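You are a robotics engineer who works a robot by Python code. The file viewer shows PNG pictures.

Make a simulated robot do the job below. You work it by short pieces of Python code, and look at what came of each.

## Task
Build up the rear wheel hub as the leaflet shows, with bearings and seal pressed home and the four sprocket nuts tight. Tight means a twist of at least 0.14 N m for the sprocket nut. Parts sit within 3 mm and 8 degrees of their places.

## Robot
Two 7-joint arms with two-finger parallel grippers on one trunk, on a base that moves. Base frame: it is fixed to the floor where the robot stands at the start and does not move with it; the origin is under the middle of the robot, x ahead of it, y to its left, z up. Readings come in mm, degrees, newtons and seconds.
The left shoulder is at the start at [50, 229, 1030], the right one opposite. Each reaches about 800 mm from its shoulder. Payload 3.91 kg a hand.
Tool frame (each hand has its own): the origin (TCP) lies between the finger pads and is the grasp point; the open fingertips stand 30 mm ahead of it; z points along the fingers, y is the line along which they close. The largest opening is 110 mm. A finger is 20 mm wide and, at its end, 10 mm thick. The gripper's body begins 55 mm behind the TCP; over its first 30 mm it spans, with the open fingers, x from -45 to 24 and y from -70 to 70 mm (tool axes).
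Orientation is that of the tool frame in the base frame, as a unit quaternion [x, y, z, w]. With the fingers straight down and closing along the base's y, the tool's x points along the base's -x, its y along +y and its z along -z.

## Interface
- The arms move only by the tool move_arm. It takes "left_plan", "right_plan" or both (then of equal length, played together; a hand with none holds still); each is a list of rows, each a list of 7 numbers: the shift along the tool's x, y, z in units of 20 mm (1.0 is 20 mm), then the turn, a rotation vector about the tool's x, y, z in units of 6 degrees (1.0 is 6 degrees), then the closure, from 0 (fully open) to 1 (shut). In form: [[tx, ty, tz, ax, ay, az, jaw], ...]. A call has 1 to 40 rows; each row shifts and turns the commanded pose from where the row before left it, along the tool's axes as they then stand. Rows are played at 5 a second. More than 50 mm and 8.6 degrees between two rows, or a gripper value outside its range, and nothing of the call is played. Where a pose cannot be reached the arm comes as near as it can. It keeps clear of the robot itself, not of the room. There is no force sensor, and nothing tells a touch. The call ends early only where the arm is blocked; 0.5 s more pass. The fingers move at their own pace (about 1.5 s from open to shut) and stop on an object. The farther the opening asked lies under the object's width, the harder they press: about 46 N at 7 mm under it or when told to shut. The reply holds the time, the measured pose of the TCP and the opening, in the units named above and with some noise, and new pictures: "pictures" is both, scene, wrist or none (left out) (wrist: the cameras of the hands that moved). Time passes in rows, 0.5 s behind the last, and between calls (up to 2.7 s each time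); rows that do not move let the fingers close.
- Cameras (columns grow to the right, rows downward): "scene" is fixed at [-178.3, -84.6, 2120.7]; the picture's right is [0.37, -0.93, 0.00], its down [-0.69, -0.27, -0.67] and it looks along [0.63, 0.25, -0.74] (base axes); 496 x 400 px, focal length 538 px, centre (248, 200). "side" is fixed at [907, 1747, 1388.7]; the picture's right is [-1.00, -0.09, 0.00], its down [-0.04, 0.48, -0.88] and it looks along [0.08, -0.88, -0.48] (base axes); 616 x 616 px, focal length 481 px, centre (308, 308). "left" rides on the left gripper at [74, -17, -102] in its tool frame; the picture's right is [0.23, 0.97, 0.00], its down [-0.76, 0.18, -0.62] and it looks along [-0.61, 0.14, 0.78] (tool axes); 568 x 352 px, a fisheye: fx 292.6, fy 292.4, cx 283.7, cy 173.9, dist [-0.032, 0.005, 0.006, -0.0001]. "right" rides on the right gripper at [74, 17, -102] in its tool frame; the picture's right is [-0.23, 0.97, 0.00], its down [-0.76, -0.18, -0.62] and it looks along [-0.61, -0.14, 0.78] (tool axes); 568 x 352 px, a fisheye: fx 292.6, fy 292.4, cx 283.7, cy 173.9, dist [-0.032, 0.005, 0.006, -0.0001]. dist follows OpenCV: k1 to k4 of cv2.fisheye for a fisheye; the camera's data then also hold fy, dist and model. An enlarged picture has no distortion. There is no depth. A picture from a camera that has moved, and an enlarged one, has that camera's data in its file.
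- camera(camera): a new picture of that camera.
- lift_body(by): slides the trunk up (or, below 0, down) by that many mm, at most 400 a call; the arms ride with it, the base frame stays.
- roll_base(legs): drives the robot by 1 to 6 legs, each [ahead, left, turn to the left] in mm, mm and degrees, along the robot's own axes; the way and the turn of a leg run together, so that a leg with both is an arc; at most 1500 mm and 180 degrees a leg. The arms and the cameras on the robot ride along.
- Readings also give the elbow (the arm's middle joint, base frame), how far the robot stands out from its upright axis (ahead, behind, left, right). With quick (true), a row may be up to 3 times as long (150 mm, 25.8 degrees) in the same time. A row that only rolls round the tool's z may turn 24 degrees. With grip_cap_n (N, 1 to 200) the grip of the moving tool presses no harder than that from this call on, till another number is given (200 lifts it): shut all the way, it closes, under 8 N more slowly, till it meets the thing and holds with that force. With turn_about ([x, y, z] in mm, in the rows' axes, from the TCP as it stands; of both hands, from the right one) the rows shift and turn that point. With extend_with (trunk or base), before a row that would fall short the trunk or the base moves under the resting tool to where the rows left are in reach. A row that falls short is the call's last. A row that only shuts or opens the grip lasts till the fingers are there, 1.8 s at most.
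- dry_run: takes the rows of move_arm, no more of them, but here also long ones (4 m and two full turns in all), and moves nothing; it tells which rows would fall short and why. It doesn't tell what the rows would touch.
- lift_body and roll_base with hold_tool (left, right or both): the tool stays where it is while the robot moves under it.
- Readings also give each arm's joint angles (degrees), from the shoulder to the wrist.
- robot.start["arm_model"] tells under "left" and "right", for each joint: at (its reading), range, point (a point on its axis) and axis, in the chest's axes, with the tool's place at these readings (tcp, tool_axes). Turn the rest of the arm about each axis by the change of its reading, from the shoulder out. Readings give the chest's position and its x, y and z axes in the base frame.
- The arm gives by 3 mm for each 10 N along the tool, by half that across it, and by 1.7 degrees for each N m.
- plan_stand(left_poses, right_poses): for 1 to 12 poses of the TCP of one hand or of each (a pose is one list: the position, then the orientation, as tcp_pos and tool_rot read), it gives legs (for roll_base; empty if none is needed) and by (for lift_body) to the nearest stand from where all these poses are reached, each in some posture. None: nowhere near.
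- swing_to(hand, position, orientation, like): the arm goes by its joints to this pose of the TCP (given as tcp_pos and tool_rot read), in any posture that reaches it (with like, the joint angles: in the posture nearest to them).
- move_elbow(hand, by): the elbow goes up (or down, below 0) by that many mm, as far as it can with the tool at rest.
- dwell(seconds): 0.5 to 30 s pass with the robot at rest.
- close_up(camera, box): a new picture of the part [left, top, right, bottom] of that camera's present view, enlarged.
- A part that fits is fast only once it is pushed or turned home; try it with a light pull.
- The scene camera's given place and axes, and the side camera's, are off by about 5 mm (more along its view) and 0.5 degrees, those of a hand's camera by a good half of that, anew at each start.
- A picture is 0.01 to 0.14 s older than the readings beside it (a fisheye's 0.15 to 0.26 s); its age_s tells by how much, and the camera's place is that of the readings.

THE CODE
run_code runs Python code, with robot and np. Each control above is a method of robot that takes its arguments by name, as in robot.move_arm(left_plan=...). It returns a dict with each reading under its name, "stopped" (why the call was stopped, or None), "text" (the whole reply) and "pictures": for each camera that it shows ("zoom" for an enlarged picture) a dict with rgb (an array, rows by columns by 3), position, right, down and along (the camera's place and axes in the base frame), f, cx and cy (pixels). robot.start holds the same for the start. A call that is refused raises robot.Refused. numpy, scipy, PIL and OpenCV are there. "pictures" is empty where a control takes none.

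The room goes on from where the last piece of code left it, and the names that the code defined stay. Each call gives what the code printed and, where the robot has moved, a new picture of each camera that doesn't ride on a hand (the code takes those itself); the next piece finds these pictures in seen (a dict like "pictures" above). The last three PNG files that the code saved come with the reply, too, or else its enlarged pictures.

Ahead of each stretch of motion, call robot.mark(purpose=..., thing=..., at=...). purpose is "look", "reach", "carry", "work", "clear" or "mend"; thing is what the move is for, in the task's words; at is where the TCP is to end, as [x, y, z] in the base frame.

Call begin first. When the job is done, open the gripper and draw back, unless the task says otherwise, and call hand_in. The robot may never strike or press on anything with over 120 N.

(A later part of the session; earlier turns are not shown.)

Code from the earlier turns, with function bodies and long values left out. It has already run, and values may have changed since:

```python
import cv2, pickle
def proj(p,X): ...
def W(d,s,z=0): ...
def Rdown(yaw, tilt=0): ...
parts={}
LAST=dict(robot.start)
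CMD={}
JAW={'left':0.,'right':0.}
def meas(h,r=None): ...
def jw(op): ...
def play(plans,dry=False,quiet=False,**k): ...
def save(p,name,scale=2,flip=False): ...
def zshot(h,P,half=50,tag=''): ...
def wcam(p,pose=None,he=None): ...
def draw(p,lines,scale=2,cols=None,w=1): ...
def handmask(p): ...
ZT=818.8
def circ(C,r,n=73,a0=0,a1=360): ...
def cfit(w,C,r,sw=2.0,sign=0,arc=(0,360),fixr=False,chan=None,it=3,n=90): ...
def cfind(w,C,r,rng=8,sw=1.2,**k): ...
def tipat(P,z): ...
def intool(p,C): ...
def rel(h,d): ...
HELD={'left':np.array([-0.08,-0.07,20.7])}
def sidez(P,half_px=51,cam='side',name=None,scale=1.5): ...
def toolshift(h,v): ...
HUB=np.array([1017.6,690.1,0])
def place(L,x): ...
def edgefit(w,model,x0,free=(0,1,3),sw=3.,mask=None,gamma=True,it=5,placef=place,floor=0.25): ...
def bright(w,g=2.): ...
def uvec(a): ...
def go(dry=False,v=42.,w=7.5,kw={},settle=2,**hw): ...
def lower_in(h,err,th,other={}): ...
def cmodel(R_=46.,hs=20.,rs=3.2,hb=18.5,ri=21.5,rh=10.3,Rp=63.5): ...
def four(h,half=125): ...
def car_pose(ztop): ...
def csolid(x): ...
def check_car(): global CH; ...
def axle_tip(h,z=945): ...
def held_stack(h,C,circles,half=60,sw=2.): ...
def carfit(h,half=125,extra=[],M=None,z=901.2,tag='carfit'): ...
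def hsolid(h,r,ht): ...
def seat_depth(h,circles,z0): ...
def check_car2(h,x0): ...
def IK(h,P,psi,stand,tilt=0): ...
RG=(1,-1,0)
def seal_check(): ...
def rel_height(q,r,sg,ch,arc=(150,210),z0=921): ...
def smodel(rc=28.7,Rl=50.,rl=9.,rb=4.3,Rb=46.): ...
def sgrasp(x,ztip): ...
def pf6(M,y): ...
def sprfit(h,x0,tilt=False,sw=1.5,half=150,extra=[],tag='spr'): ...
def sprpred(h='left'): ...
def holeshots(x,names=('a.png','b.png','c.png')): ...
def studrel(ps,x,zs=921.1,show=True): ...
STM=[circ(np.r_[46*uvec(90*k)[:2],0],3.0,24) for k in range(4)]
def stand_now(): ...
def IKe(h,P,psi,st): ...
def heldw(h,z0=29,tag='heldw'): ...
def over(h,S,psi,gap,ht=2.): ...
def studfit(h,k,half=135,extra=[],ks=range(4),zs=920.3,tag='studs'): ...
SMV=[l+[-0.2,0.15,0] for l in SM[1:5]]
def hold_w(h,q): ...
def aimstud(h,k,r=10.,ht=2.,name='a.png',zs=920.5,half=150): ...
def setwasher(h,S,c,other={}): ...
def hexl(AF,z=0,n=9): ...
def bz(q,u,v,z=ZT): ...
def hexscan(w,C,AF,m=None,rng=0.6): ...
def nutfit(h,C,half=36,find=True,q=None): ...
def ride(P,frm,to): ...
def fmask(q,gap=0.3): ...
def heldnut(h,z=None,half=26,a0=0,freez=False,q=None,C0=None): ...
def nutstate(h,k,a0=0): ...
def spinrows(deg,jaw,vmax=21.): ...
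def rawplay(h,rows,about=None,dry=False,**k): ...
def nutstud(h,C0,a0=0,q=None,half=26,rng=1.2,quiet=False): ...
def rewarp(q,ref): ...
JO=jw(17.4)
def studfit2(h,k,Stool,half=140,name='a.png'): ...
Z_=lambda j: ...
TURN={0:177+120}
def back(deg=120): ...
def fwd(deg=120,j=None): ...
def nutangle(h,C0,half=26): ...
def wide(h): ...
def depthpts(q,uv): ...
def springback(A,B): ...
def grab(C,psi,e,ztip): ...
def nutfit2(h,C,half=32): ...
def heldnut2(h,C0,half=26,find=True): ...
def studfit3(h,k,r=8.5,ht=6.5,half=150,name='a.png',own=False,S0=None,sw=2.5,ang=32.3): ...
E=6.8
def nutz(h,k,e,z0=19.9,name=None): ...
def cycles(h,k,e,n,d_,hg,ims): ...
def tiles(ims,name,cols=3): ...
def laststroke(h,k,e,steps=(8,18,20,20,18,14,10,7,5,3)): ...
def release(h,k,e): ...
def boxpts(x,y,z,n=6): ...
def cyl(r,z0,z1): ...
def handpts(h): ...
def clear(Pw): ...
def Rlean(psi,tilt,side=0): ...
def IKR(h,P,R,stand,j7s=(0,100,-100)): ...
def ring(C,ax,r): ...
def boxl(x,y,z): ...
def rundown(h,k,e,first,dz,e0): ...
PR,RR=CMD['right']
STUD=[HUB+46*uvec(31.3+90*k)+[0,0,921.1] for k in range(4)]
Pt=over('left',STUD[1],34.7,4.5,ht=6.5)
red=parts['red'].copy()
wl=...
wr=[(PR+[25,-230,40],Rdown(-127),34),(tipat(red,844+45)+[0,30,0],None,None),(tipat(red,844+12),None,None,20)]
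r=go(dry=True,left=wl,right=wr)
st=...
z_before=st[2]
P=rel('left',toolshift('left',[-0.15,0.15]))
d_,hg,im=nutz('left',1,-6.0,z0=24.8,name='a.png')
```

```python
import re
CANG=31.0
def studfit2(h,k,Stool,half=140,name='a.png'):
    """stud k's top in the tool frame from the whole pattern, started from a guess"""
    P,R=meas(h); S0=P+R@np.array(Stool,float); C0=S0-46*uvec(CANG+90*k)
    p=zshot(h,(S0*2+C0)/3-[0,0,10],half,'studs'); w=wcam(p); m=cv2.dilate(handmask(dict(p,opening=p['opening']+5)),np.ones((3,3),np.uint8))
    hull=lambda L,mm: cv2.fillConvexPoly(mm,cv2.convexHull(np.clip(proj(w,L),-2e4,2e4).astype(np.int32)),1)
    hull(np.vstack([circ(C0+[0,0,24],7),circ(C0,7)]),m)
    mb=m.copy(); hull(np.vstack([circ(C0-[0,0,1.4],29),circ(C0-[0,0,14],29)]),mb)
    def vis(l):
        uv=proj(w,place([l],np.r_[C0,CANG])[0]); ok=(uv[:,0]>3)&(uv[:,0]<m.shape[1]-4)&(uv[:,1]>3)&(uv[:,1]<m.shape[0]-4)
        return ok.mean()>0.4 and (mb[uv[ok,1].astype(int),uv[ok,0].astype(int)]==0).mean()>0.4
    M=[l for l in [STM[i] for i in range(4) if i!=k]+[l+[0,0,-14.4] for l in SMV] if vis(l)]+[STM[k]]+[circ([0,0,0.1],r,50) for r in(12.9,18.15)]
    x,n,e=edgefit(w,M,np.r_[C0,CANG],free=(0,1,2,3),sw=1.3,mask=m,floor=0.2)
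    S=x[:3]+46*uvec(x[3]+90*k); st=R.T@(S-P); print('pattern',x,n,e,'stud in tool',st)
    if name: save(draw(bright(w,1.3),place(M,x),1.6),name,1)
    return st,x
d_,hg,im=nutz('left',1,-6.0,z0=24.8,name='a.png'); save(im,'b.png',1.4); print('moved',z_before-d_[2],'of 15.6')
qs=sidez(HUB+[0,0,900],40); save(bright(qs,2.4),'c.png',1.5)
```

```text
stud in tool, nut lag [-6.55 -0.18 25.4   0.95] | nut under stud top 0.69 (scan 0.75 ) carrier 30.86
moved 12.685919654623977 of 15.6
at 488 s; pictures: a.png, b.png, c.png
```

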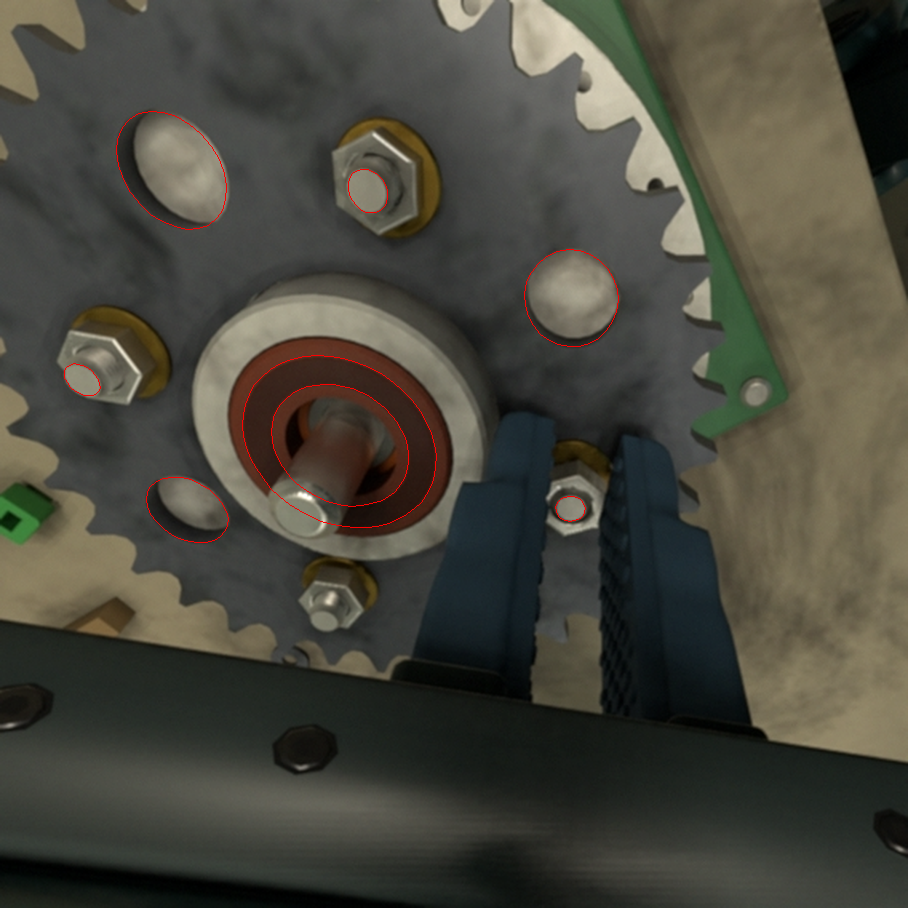

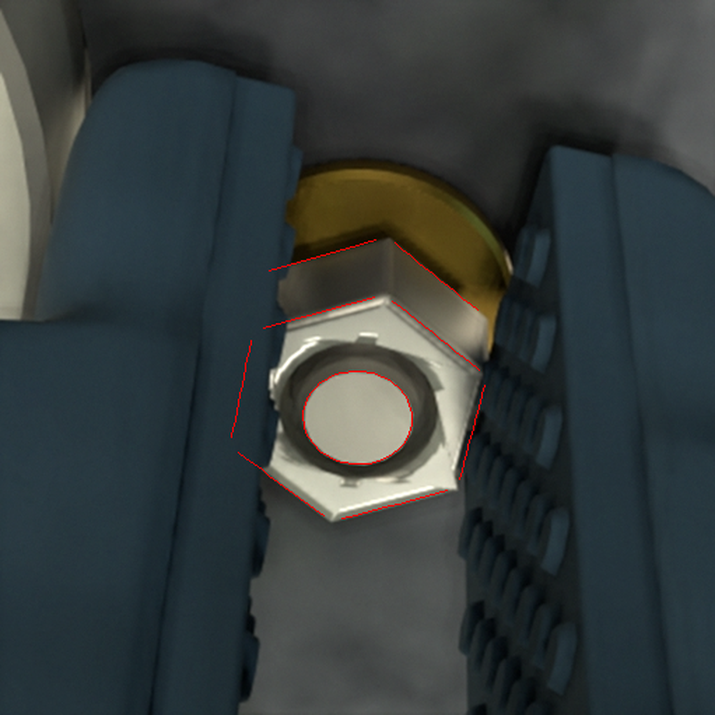

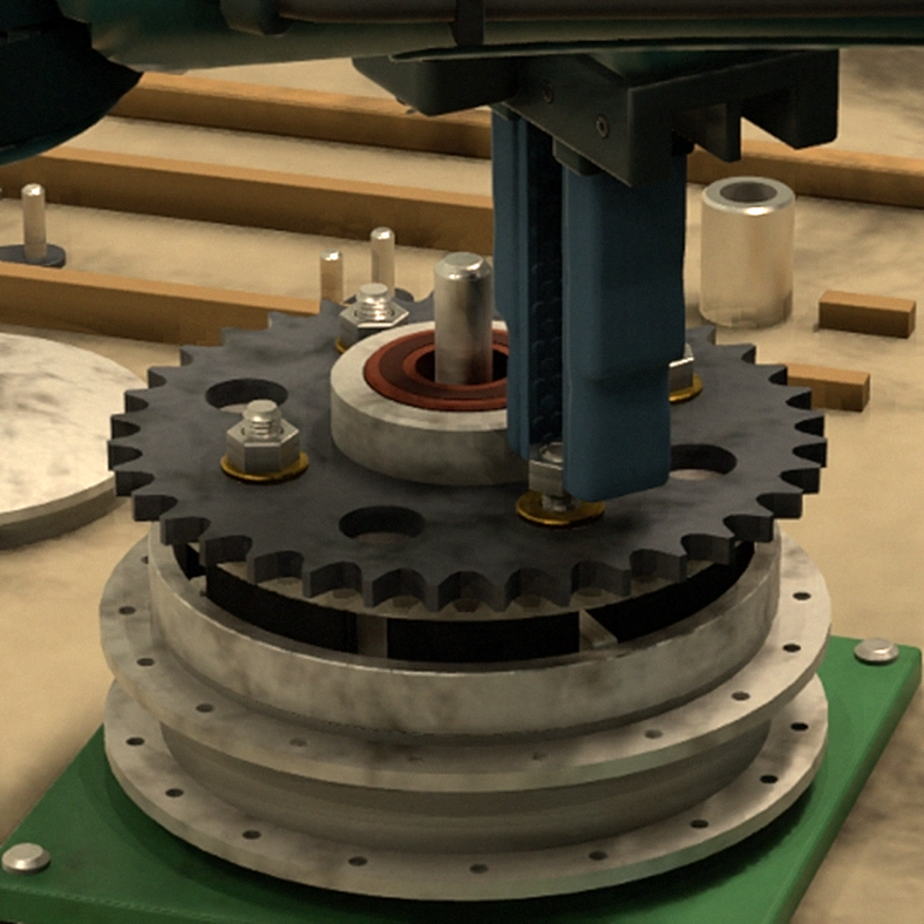

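```python
robot.mark(purpose='work',thing='sprocket nut',at=list(map(float,tipat(STUD[1],911))))
d_,hg,ims=rundown('left',1,-E,153.7,2.5,(-6.3,-0.1))
if abs(d_[3])<6 and 0.5<hg<2.0 and abs(d_[1])<1.3 and abs(d_[0]+E)<1.8 and 19<d_[2]<22.5:
    d_,hg,ims=cycles('left',1,-E,10,d_,hg,ims)
tiles(ims,'b.png')
```

```text
t 490.0 stopped None base [667.4, 727.6, -14.6] ds [501.09 850.72] chest [665.1, 729.5, 1136.9]
  left [996.4 734.9 945.7] (-118.7, array([-0.2, -0.3])) open 12.2 q [91.0, 34.7, -91.3, 127.6, 90.4, -88.6, -11.6] meas-cmd [-0.77 -0.37  3.9 ]
  yaw lag 0.3
t 492.8 stopped None base [667.4, 727.6, -14.6] ds [501.09 850.72] chest [665.7, 729.3, 1131.6]
  left [988.6 730.7 941.4] (1.1, array([0.1, 0. ])) open 17.1 q [92.0, 32.8, -92.1, 128.4, 90.6, -88.2, 110.9] meas-cmd [1.37 1.01 2.1 ]
  yaw lag 0.1
stud in tool, nut lag [-6.46 -0.39 19.59  2.03] | nut under stud top 1.18 (scan 1.2 ) carrier 30.83
turned 153.7
t 501.4 stopped None base [667.4, 727.6, -14.6] ds [501.09 850.72] chest [665.1, 729.3, 1135.6]
  left [989.  730.5 941.4] (1.0, array([ 0. , -0.2])) open 17.0 q [91.2, 33.0, -92.2, 128.4, 89.8, -87.9, 110.7] meas-cmd [1.77 0.81 2.1 ]
  yaw lag 0.0
stud in tool, nut lag [-6.12 -0.43 19.12  0.41] | nut under stud top 2.03 (scan 1.95 ) carrier 30.9
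turned 393.7
t 509.8 stopped None base [667.4, 727.6, -14.6] ds [501.09 850.72] chest [664.9, 728.7, 1137.4]
  left [988.2 730.8 941.1] (1.1, array([-0.1,  0.1])) open 17.0 q [91.0, 32.7, -92.2, 128.3, 89.6, -88.3, 111.0] meas-cmd [0.97 1.11 1.8 ]
  yaw lag 0.1
stud in tool, nut lag [-6.39 -0.28 19.06  0.2 ] | nut under stud top 2.82 (scan 2.85 ) carrier 30.91
turned 633.7
t 518.2 stopped None base [667.4, 727.6, -14.6] ds [501.09 850.72] chest [665.7, 729.7, 1134.9]
  left [988.6 729.4 940.4] (1.3, array([-0.2, -0.1])) open 17.2 q [90.9, 33.1, -91.7, 128.4, 89.8, -88.3, 110.8] meas-cmd [ 1.37 -0.29  1.1 ]
  yaw lag 0.3
stud in tool, nut lag [-5.49 -0.37 19.    0.12] | nut under stud top 3.69 (scan 3.6 ) carrier 31.04
turned 873.7
t 526.7 stopped None base [667.4, 727.6, -14.6] ds [501.09 850.72] chest [665.5, 728.7, 1137.8]
  left [986.4 729.7 940.7] (1.1, array([0., 0.])) open 17.0 q [91.1, 32.8, -92.4, 128.6, 89.5, -87.9, 111.1] meas-cmd [0.09 0.02 1.4 ]
  yaw lag 0.1
stud in tool, nut lag [-7.05 -1.03 18.85  0.91] | nut under stud top 4.52 (scan 4.65 ) carrier 31.65
turned 1113.7
t 535.2 stopped None base [667.4, 727.6, -14.6] ds [501.09 850.72] chest [665.6, 728.5, 1132.9]
  left [986.8 729.4 941.1] (1.1, array([ 0. , -0.1])) open 17.0 q [91.4, 32.9, -91.9, 128.6, 90.0, -88.2, 111.1] meas-cmd [0.47 0.44 1.8 ]
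  yaw lag 0.1
stud in tool, nut lag [-6.58 -0.56 19.15  0.68] | nut under stud top 5.39 (scan 5.4 ) carrier 31.23
turned 1353.7
at 535 s; pictures: scene, side, b.png
```

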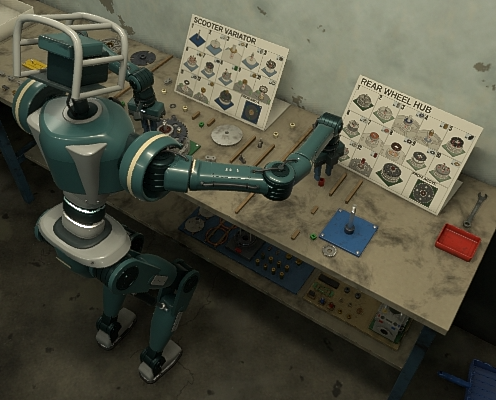

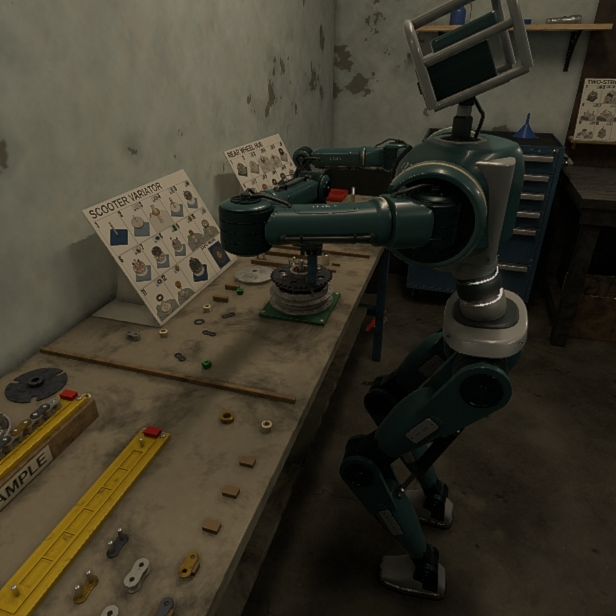

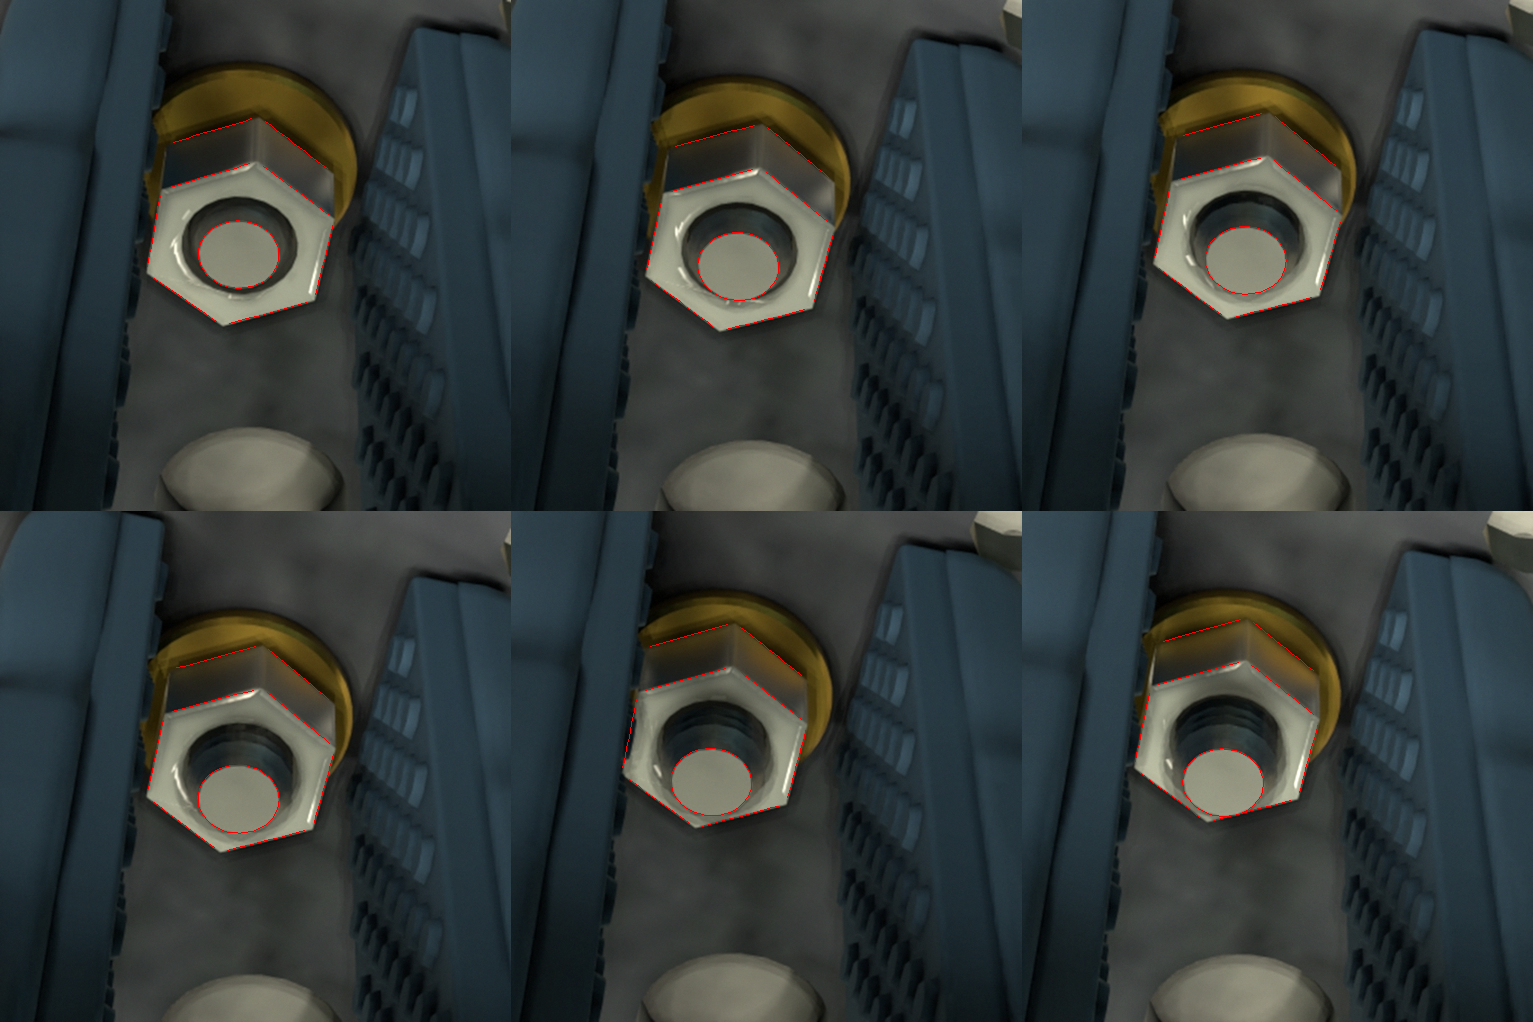

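```python
steps=(8,18,20,20,19,15,11,8,5,3)
rawplay('left',[[0,-0.4/20,-0.9/20,0,0,0,JO],Z_(1.0)]+[[0,0,0,0,0,a/6,1.0] for a in steps]+[Z_(1.0)]*2,about=[-6.6,0,25],quick=True); TURN[1]+=sum(steps)
d_,im=nutangle('left',[-7,0,25.5]); print(TURN); save(im,'c.png',1.2)
if d_[3]>9 and LAST['left_opening']>12.5: release('left',1,-E)
```

```text
t 538.3 stopped None base [667.4, 727.6, -14.6] ds [501.09 850.72] chest [666.0, 730.0, 1136.3]
  left [998.4 735.3 942.1] (-125.2, array([0. , 0.2])) open 12.8 q [90.4, 34.4, -91.4, 127.4, 89.5, -89.1, -17.9] meas-cmd [1.59 1.29 1.9 ]
  yaw lag 0.8
nut in tool [-7.8  -0.26 25.5  15.1 ] 48 0.053 nut angle 39.9 opening 12.8
{0: 1481, 2: 1476.5, 3: 1482.5, 1: 1480.7}
t 539.1 stopped None base [667.4, 727.5, -14.6] ds [501.11 850.63] chest [665.7, 729.6, 1136.3]
  left [997.4 734.2 940.9] (-125.9, array([-0. , -0.4])) open 16.9 q [90.2, 34.6, -91.2, 127.6, 89.5, -88.6, -18.6] meas-cmd [0.59 0.19 0.7 ]
  yaw lag 0.1
yaw change by readings 0.7 -17.9 -18.6
spring-back in tool axes (mm, deg) [-2.18 -0.3  -0.1  -0.12 -0.6   0.88] +- [0.03 0.03 0.04 0.01 0.02 0.01] n [44, 128] res 0.207
twist about 0.52 N m
stud in tool, nut lag [-5.15  0.18 19.5  12.68] | nut under stud top 5.71 (scan 5.7 ) carrier 30.72
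at 539 s; pictures: scene, side, c.png, a.png, b.png
```

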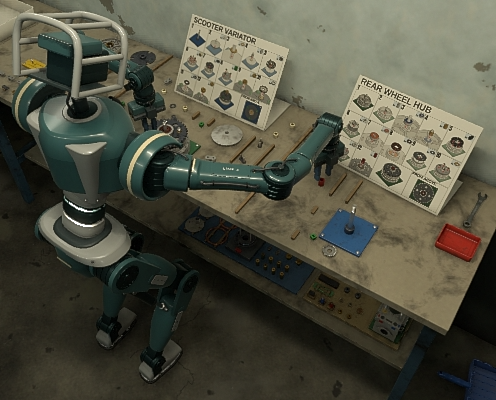

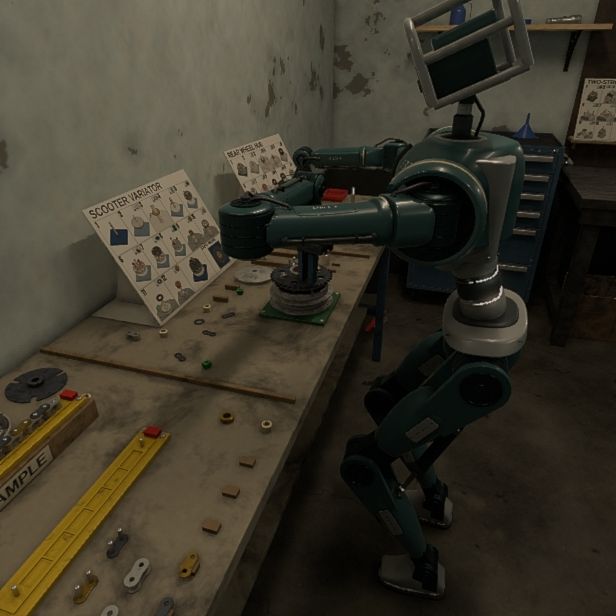

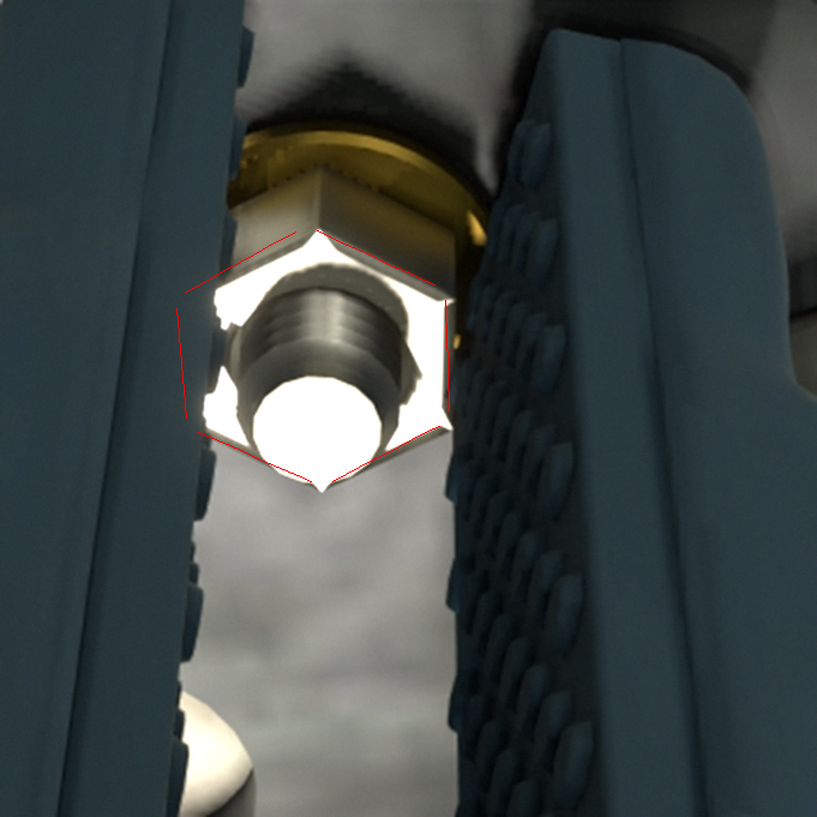

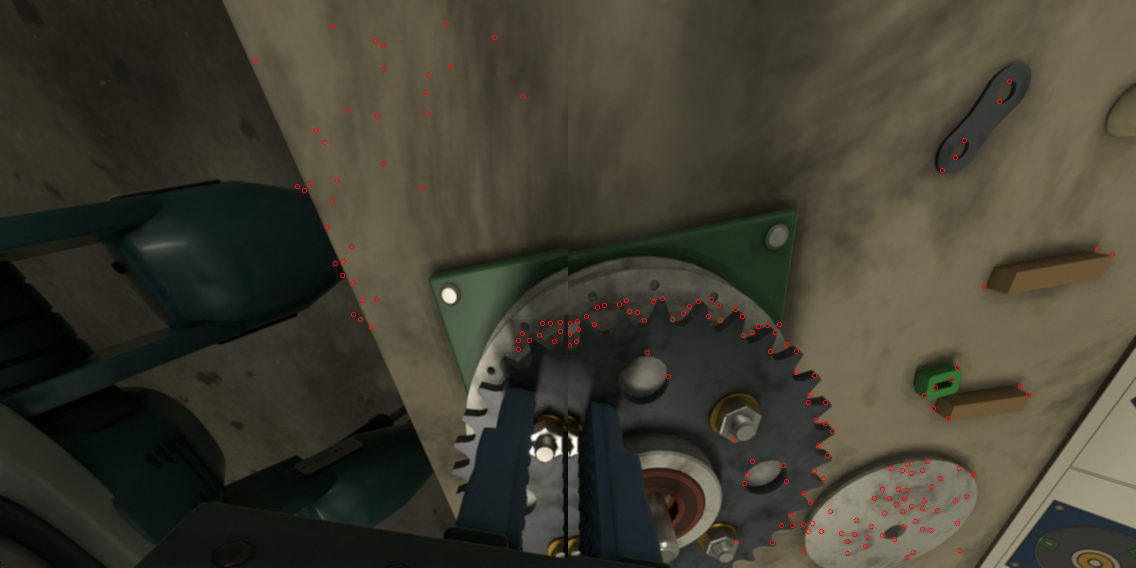

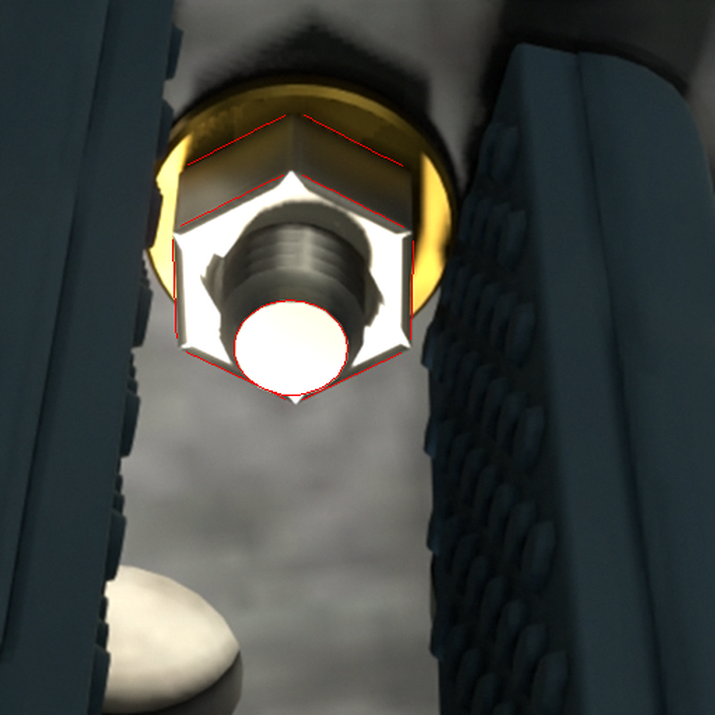

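```python
q=zshot('right',red-[0,0,8],50,'red'); w=wcam(q); c1,r1,e1=cfind(w,red,6.3,rng=6,sw=1.0); c2,r2,e2=cfit(w,c1,9.8,sw=1.0); t=intool(q,c1); print('red',r1,r2,t)
robot.mark(purpose='reach',thing='red spacer',at=list(map(float,tipat(red,833))))
PL,RL=CMD['left']; PR=rel('right',toolshift('right',t[:2]))
wl=[(PL+[0,0,16],None,None,8),(PL+[0,16,44],None,None,18),(PL+[14,60,62],None,None,30),(W(880,1140,1020),None,60)]
wr=[(PR+[0,0,-8],None,None,4),(PR+[0,0,19.5-t[2]],None,None,4)]
go(left=wl,right=wr)
q=zshot('right',c1-[0,0,8],50,'red'); w=wcam(q); c1,r1,e1=cfind(w,c1,6.3,rng=4,sw=1.0); c2,r2,e2=cfit(w,c1,9.8,sw=1.0); t=intool(q,c1); print('red',r1,r2,t)
save(draw(bright(w,1.4),[circ(c1,r1),circ(c2,r2)]+[circ(c1-[0,0,z],10) for z in(22,24)],1.4),'c.png',1)
qs=sidez(HUB+[0,0,900],40); save(bright(qs,2.4),'a.png',1.5)
```

```text
red 6.326494902883581 9.89328566584641 [ 0.73 -0.22 42.61]
t 542.4 stopped None base [667.4, 727.6, -14.6] ds [501.09 850.72] chest [664.1, 729.5, 1136.3]
  left [1098.4  931.8 1020. ] (-126.0, array([-0.2, -0.2])) open 59.6 q [95.2, 71.4, -81.3, 120.5, 98.7, -100.8, -61.6] meas-cmd [0.12 0.25 0.  ]
  right [1062.9  146.5  863.8] (-127.0, array([-0.2,  0.1])) open 33.7 q [73.8, 56.4, -78.6, 62.8, -96.9, 84.1, -61.4] meas-cmd [-0.96 -0.97  0.91]
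red 6.338980158195487 9.858722898876632 [-0.04  0.55 19.7 ]
at 542 s; pictures: scene, side, c.png, a.png
```

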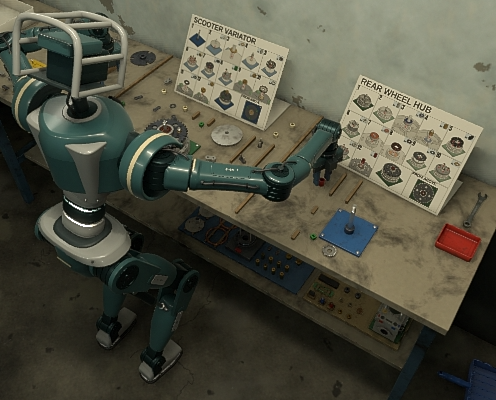

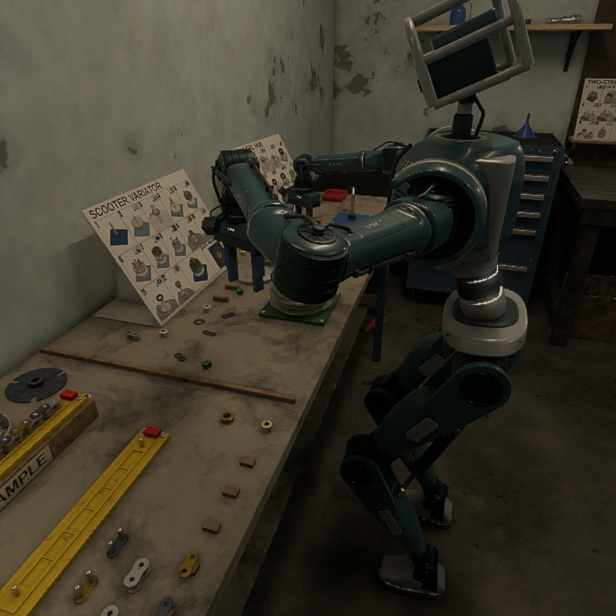

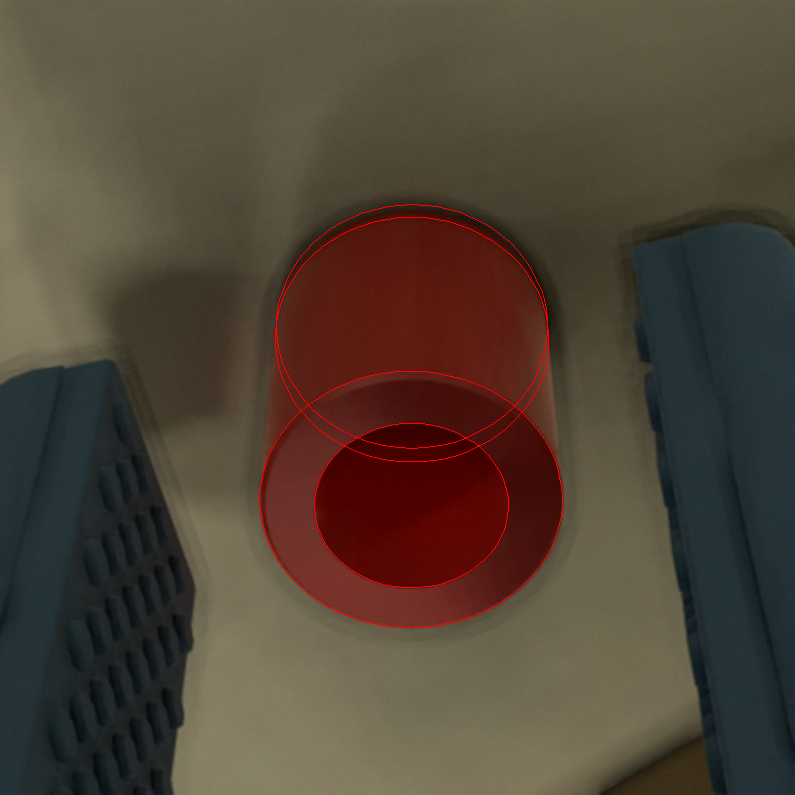

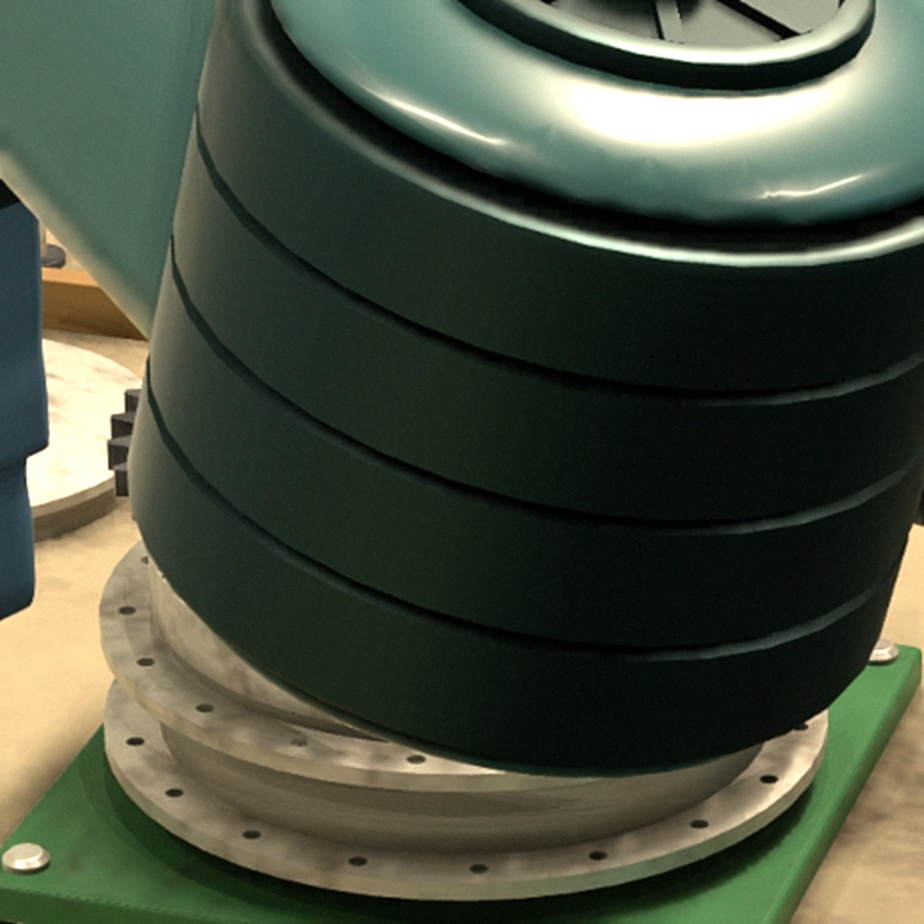

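```python
PR=rel('right',toolshift('right',[-0.6,0.2])); RR=CMD['right'][1]
play({'right':[(PR,RR,JAW['right'])]+[(PR,RR,1.0)]*3})
assert 18<LAST['right_opening']<21
robot.mark(purpose='carry',thing='red spacer',at=[1017.6,690.1,957.])
def heldred(z=21.7,C0=None):
    P,R=meas('right'); C=P+R@np.array(C0 if C0 is not None else [-0.6,0,z]); q=zshot('right',C-[0,0,8],46,'heldred'); w=wcam(q)
    c1,r1,e1=cfind(w,C,6.43,rng=3,sw=0.7); t=intool(q,c1); print('red in tool',t,r1,e1); return c1,t,q
c1,t,q=heldred(); HELD['right']=t.copy()
Pt=over('right',HUB+[0,0,945],-127,5,ht=22.3); print(Pt)
wr=[(PR+[0,0,14],None,None,8),(PR+[-6,50,85],None,None,35),(Pt+[18,-200,14],None,None),(Pt+[2,-22,10],None,None,35),(Pt,None,None,12)]
r=go(dry=True,right=wr)
if 'every row is in reach' in r['text']:
    go(right=wr)
    P,R=meas('right'); p=zshot('right',HUB+[0,0,915],150,'studs'); w=wcam(p); m=cv2.dilate(handmask(dict(p,opening=p['opening']+5)),np.ones((3,3),np.uint8))
    for L in(hsolid('right',11,23),np.vstack([circ(HUB+[0,0,945],8),circ(HUB+[0,0,921],8)])): cv2.fillConvexPoly(m,cv2.convexHull(proj(w,L).astype(np.int32)),1)
    M=STM+[l+[0,0,-14.4] for l in SMV]+[circ([0,0,0.1],r_,50) for r_ in(12.9,18.15)]
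    xp,n_,e_=edgefit(w,M,np.r_[HUB[:2],921.1,30.8],free=(0,1,2,3),sw=2.5,mask=m); print('pattern',xp,n_,e_,'axis in tool',intool(p,xp[:3]))
    save(draw(bright(w,1.3),place(M,xp),1.6),'a.png',1)
    c1,t,q=heldred(C0=HELD['right']); print('shift',xp[:3]-c1)
    save(draw(bright(wcam(q),1.4),[circ(c1,6.43),circ(c1-[0,0,22.3],10),circ(xp[:3]+[0,0,22],6)],1.4),'b.png',1)
    qs=sidez(HUB+[0,0,945],14,'scene'); save(bright(qs,1.8),'c.png',1.6)
```

```text
t 543.5 stopped None base [667.4, 727.6, -14.6] ds [501.09 850.72] chest [664.1, 729.5, 1136.3]
  right [1062.9  146.5  863.8] (-127.0, array([-0.2,  0.1])) open 18.2 q [73.8, 56.4, -78.6, 62.8, -96.9, 84.1, -61.4] meas-cmd [-0.76 -0.37  0.91]
red in tool [-1.12 -0.16 21.7 ] 6.443872187666562 0.009940580685091405
[1018.4  690.9  994. ]
every row is in reach
t 548.7 stopped None base [667.4, 727.6, -14.6] ds [501.09 850.72] chest [665.4, 729.2, 1133.4]
  right [1018.4  691.9  995. ] (-127.0, array([-0.2,  0.1])) open 18.2 q [92.4, 7.3, -82.9, 102.4, -86.0, 96.7, 28.2] meas-cmd [-0.  1.  1.]
pattern [1018.33  690.84  921.43   30.83] 157 0.116 axis in tool [-0.82  0.78 73.57]
red in tool [-1.04 -0.17 21.7 ] 6.415668817313966 0.004490323420681452
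shift [  0.75  -0.35 -51.87]
at 549 s; pictures: scene, side, a.png, b.png, c.png
```

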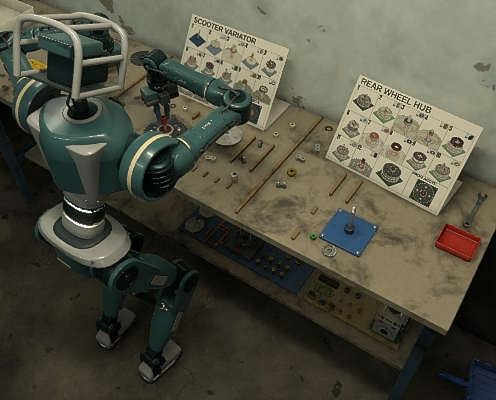

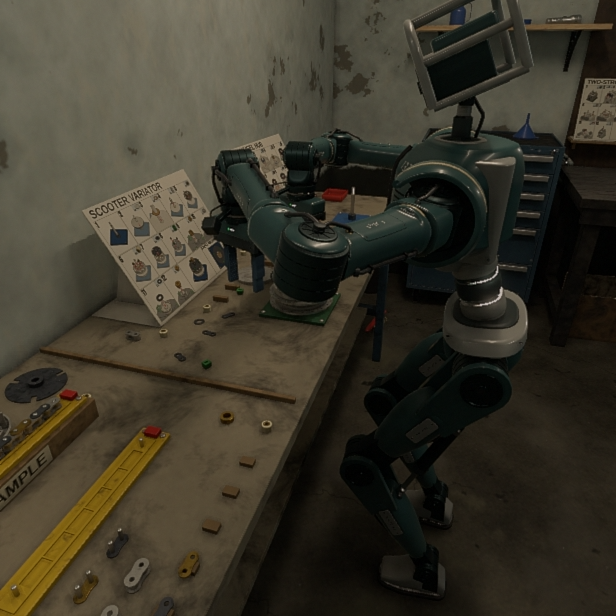

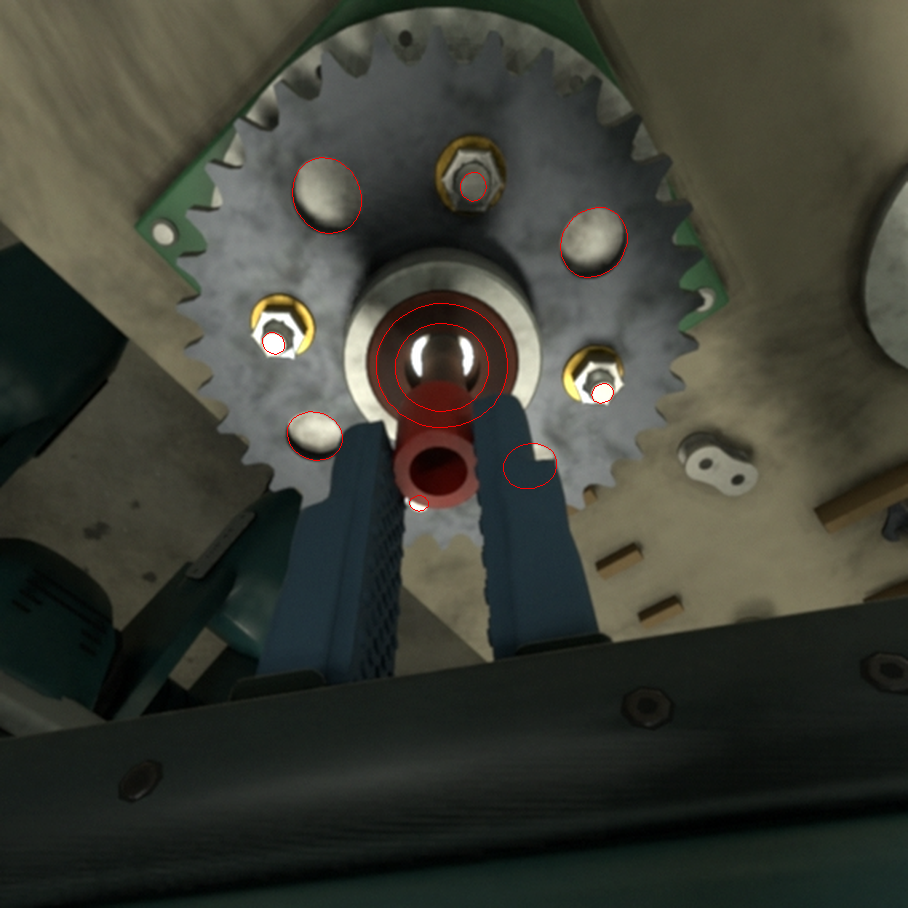

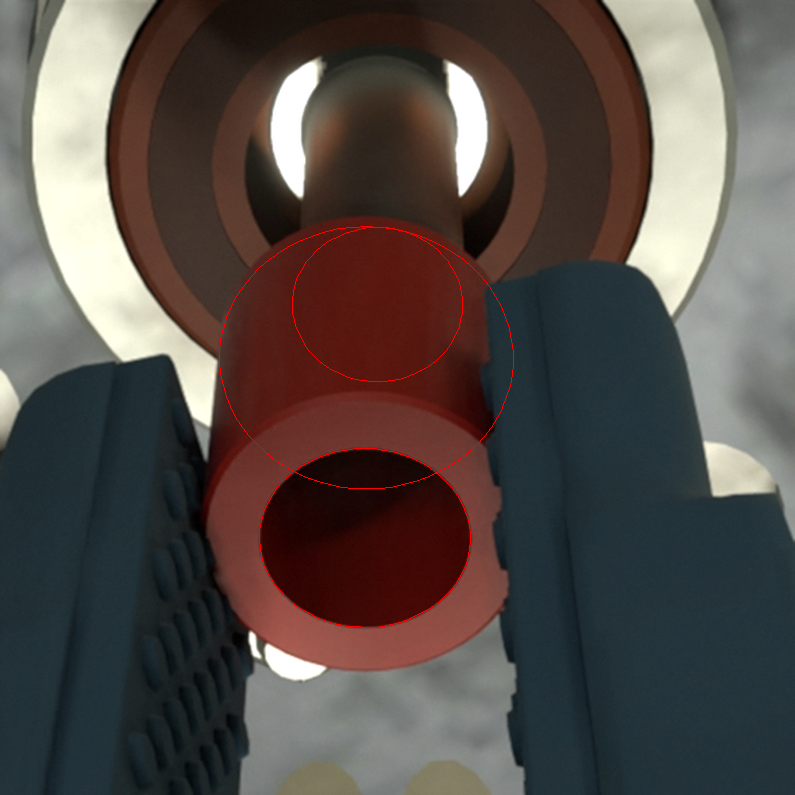

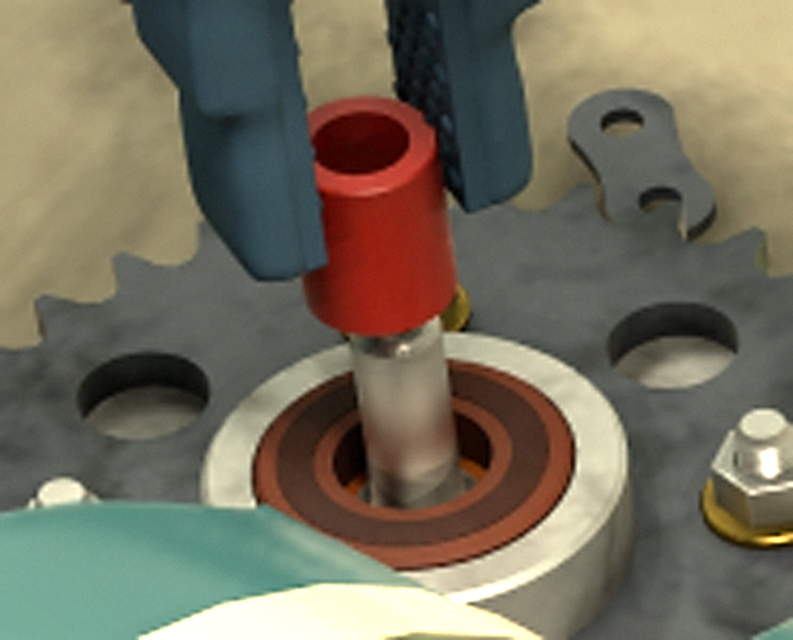

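```python
P=rel('right',toolshift('right',[-0.9,0.8])); e0=meas('right')[0][2]-CMD['right'][0][2]
go(settle=0,right=[(P+[0,0,-3],None,None,2.5),(P+[0,0,-16],None,None,4.5)])
e=meas('right')[0][2]-CMD['right'][0][2]-e0; print('held up',e)
if abs(e)<2.6:
    go(right=[(P+[0,0,-28],None,None,6),(P+[0,0,-42],None,None,3.5)])
def topfit(h,z=921.1,solid=True):
    p=zshot(h,HUB+[0,0,915],150,'studs'); w=wcam(p); m=cv2.dilate(handmask(dict(p,opening=p['opening']+5)),np.ones((3,3),np.uint8))
    cv2.fillConvexPoly(m,cv2.convexHull(proj(w,np.vstack([circ(HUB+[0,0,946],12),circ(HUB+[0,0,921],12)])).astype(np.int32)),1)
    M=STM+[l+[0,0,-14.4] for l in SMV]+[circ([0,0,0.1],r_,50) for r_ in(12.9,18.15)]
    xp,n_,e_=edgefit(w,M,np.r_[HUB[:2],z,30.8],free=(0,1,2,3),sw=2.5,mask=m); print('pattern',xp,n_,e_,'axis in tool',intool(p,xp[:3]))
    save(draw(bright(w,1.3),place(M,xp),1.6),'a.png',1); return xp,intool(p,xp[:3])
xp,at=topfit('right'); print('moved',73.57-at[2])
c1,t,q=heldred(C0=[0.1,0,19.8]); save(draw(bright(wcam(q),1.4),[circ(c1,6.33)],1.4),'b.png',1)
qs=sidez(HUB+[0,0,930],14,'scene'); save(bright(qs,1.8),'c.png',1.6)
```

```text
t 550.0 stopped None base [667.4, 727.6, -14.6] ds [501.09 850.72] chest [665.4, 729.2, 1133.4]
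  right [1018.6  690.1  978.2] (-127.0, array([-0.2,  0.1])) open 18.2 q [90.9, 7.6, -84.4, 102.8, -87.8, 95.3, 28.1] meas-cmd [0.1 0.4 0.2]
held up -0.7999999999999545
t 551.9 stopped None base [667.4, 727.6, -14.6] ds [501.09 850.72] chest [664.2, 730.1, 1133.2]
  right [1016.8  689.6  957.4] (-127.0, array([0.1, 0.2])) open 18.2 q [89.0, 7.7, -86.4, 103.1, -90.2, 93.6, 28.1] meas-cmd [-1.7 -0.1  5.4]
pattern [1016.36  689.57  920.54   30.92] 121 0.094 axis in tool [-0.39 -0.3  36.86]
moved 36.7120757100753
red in tool [-3.35 -0.68 19.79] 6.2506558429888 0.027546828768930887
at 552 s; pictures: scene, side, a.png, b.png, c.png
```

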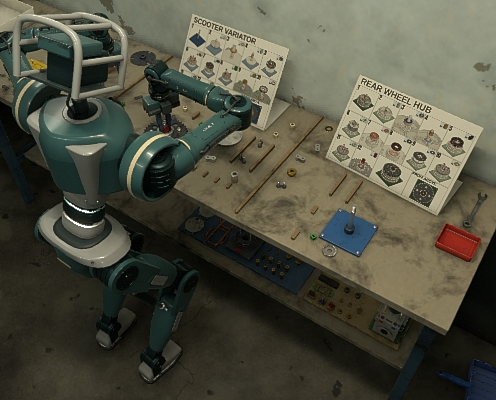

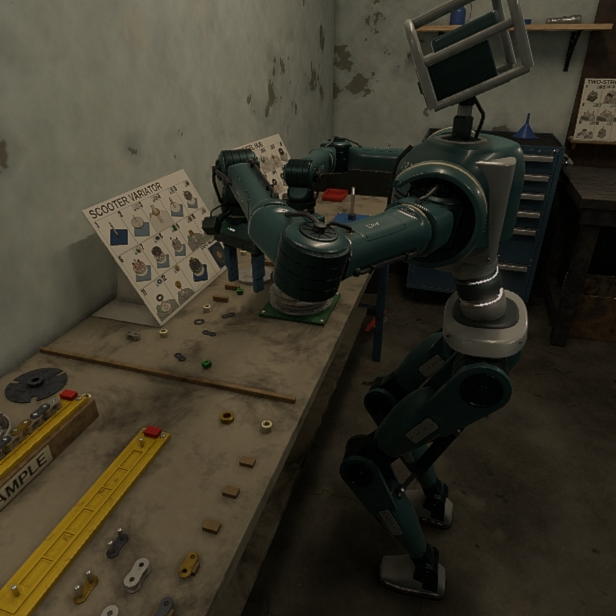

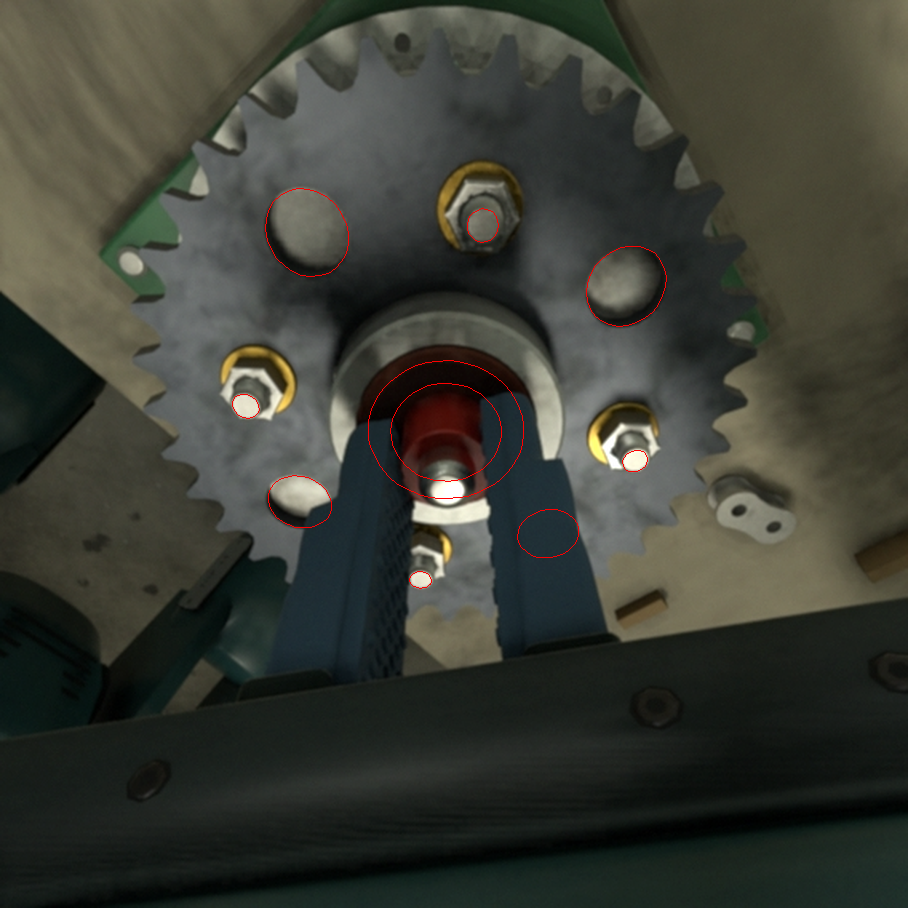

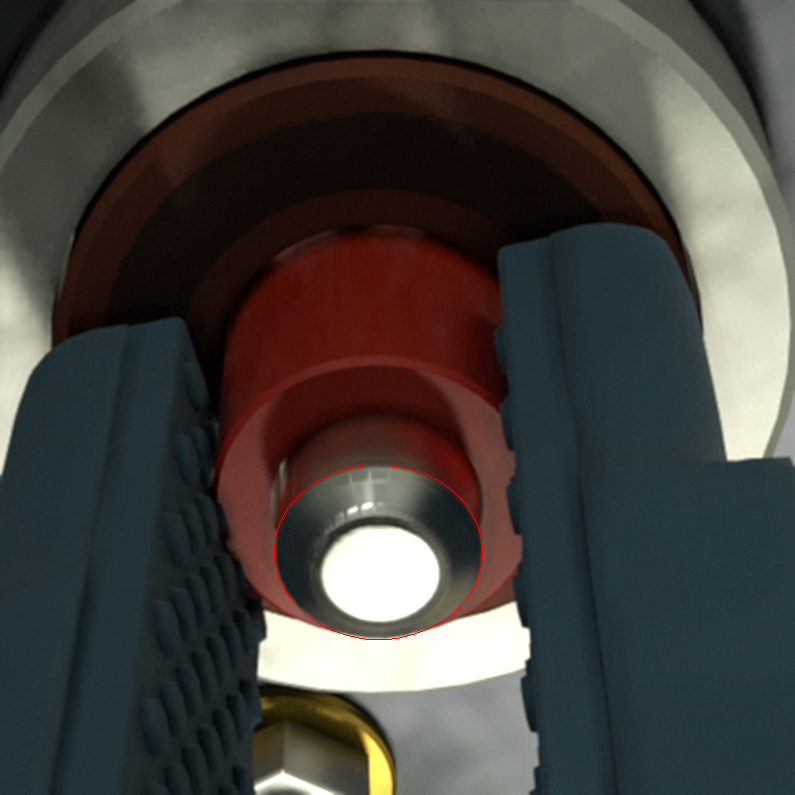

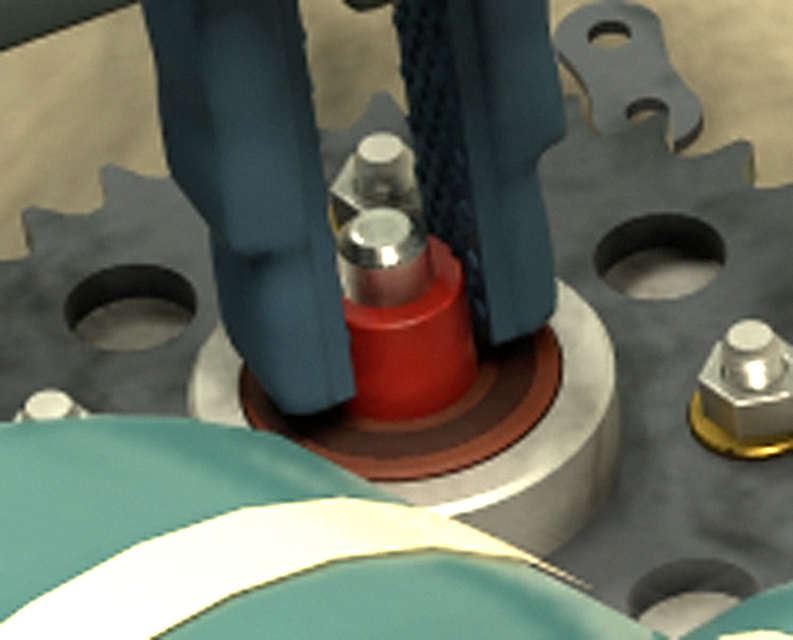

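```python
robot.mark(purpose='clear',thing='red spacer',at=[985,520,1020])
PR,RR=CMD['right']
play({'right':[(PR+[0,0,4.3],RR,1.0)]*2+[(PR+[0,0,4.3],RR,jw(44))]*2+[(PR+[0,0,z],RR,jw(44)) for z in(9,20,34,46,52,52,52)]})
xp,at=topfit('right')
q=zshot('right',HUB+[0,0,930],48,'final'); w=wcam(q)
best=[]
for dz in np.arange(12,21,0.2):
    c,r_,e=cfit(w,xp[:3]+[0,0,dz],9.8,sw=0.5,chan=RG,fixr=True,it=2); best.append((np.linalg.norm(c[:2]-xp[:2]),dz))
print(sorted(best)[:3]); dz=sorted(best)[0][1]
save(draw(bright(w,1.5),[circ(xp[:3]+[0,0,dz],9.8),circ(xp[:3]+[0,0,0.1],10.46),circ(xp[:3]+[0,0,23.9],3.45)],1.5),'b.png',1)
qs=sidez(HUB+[0,0,915],26,'scene'); save(bright(qs,1.8),'c.png',2)
```

```text
t 554.6 stopped None base [667.4, 727.6, -14.6] ds [501.09 850.72] chest [665.5, 729.1, 1134.1]
  right [1018.3  689.7 1004.9] (-127.0, array([-0.1,  0.1])) open 44.4 q [93.2, 7.4, -82.0, 102.2, -85.0, 97.5, 28.0] meas-cmd [-0.2  0.   0.9]
pattern [1017.68  690.63  921.61   30.82] 199 0.11 axis in tool [ 0.29 -0.9  83.3 ]
[(np.float64(0.045673459215959895), np.float64(20.59999999999997)), (np.float64(0.20335306521045002), np.float64(16.599999999999984)), (np.float64(0.22589649893255898), np.float64(16.399999999999984))]
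at 555 s; pictures: scene, side, a.png, b.png, c.png
```

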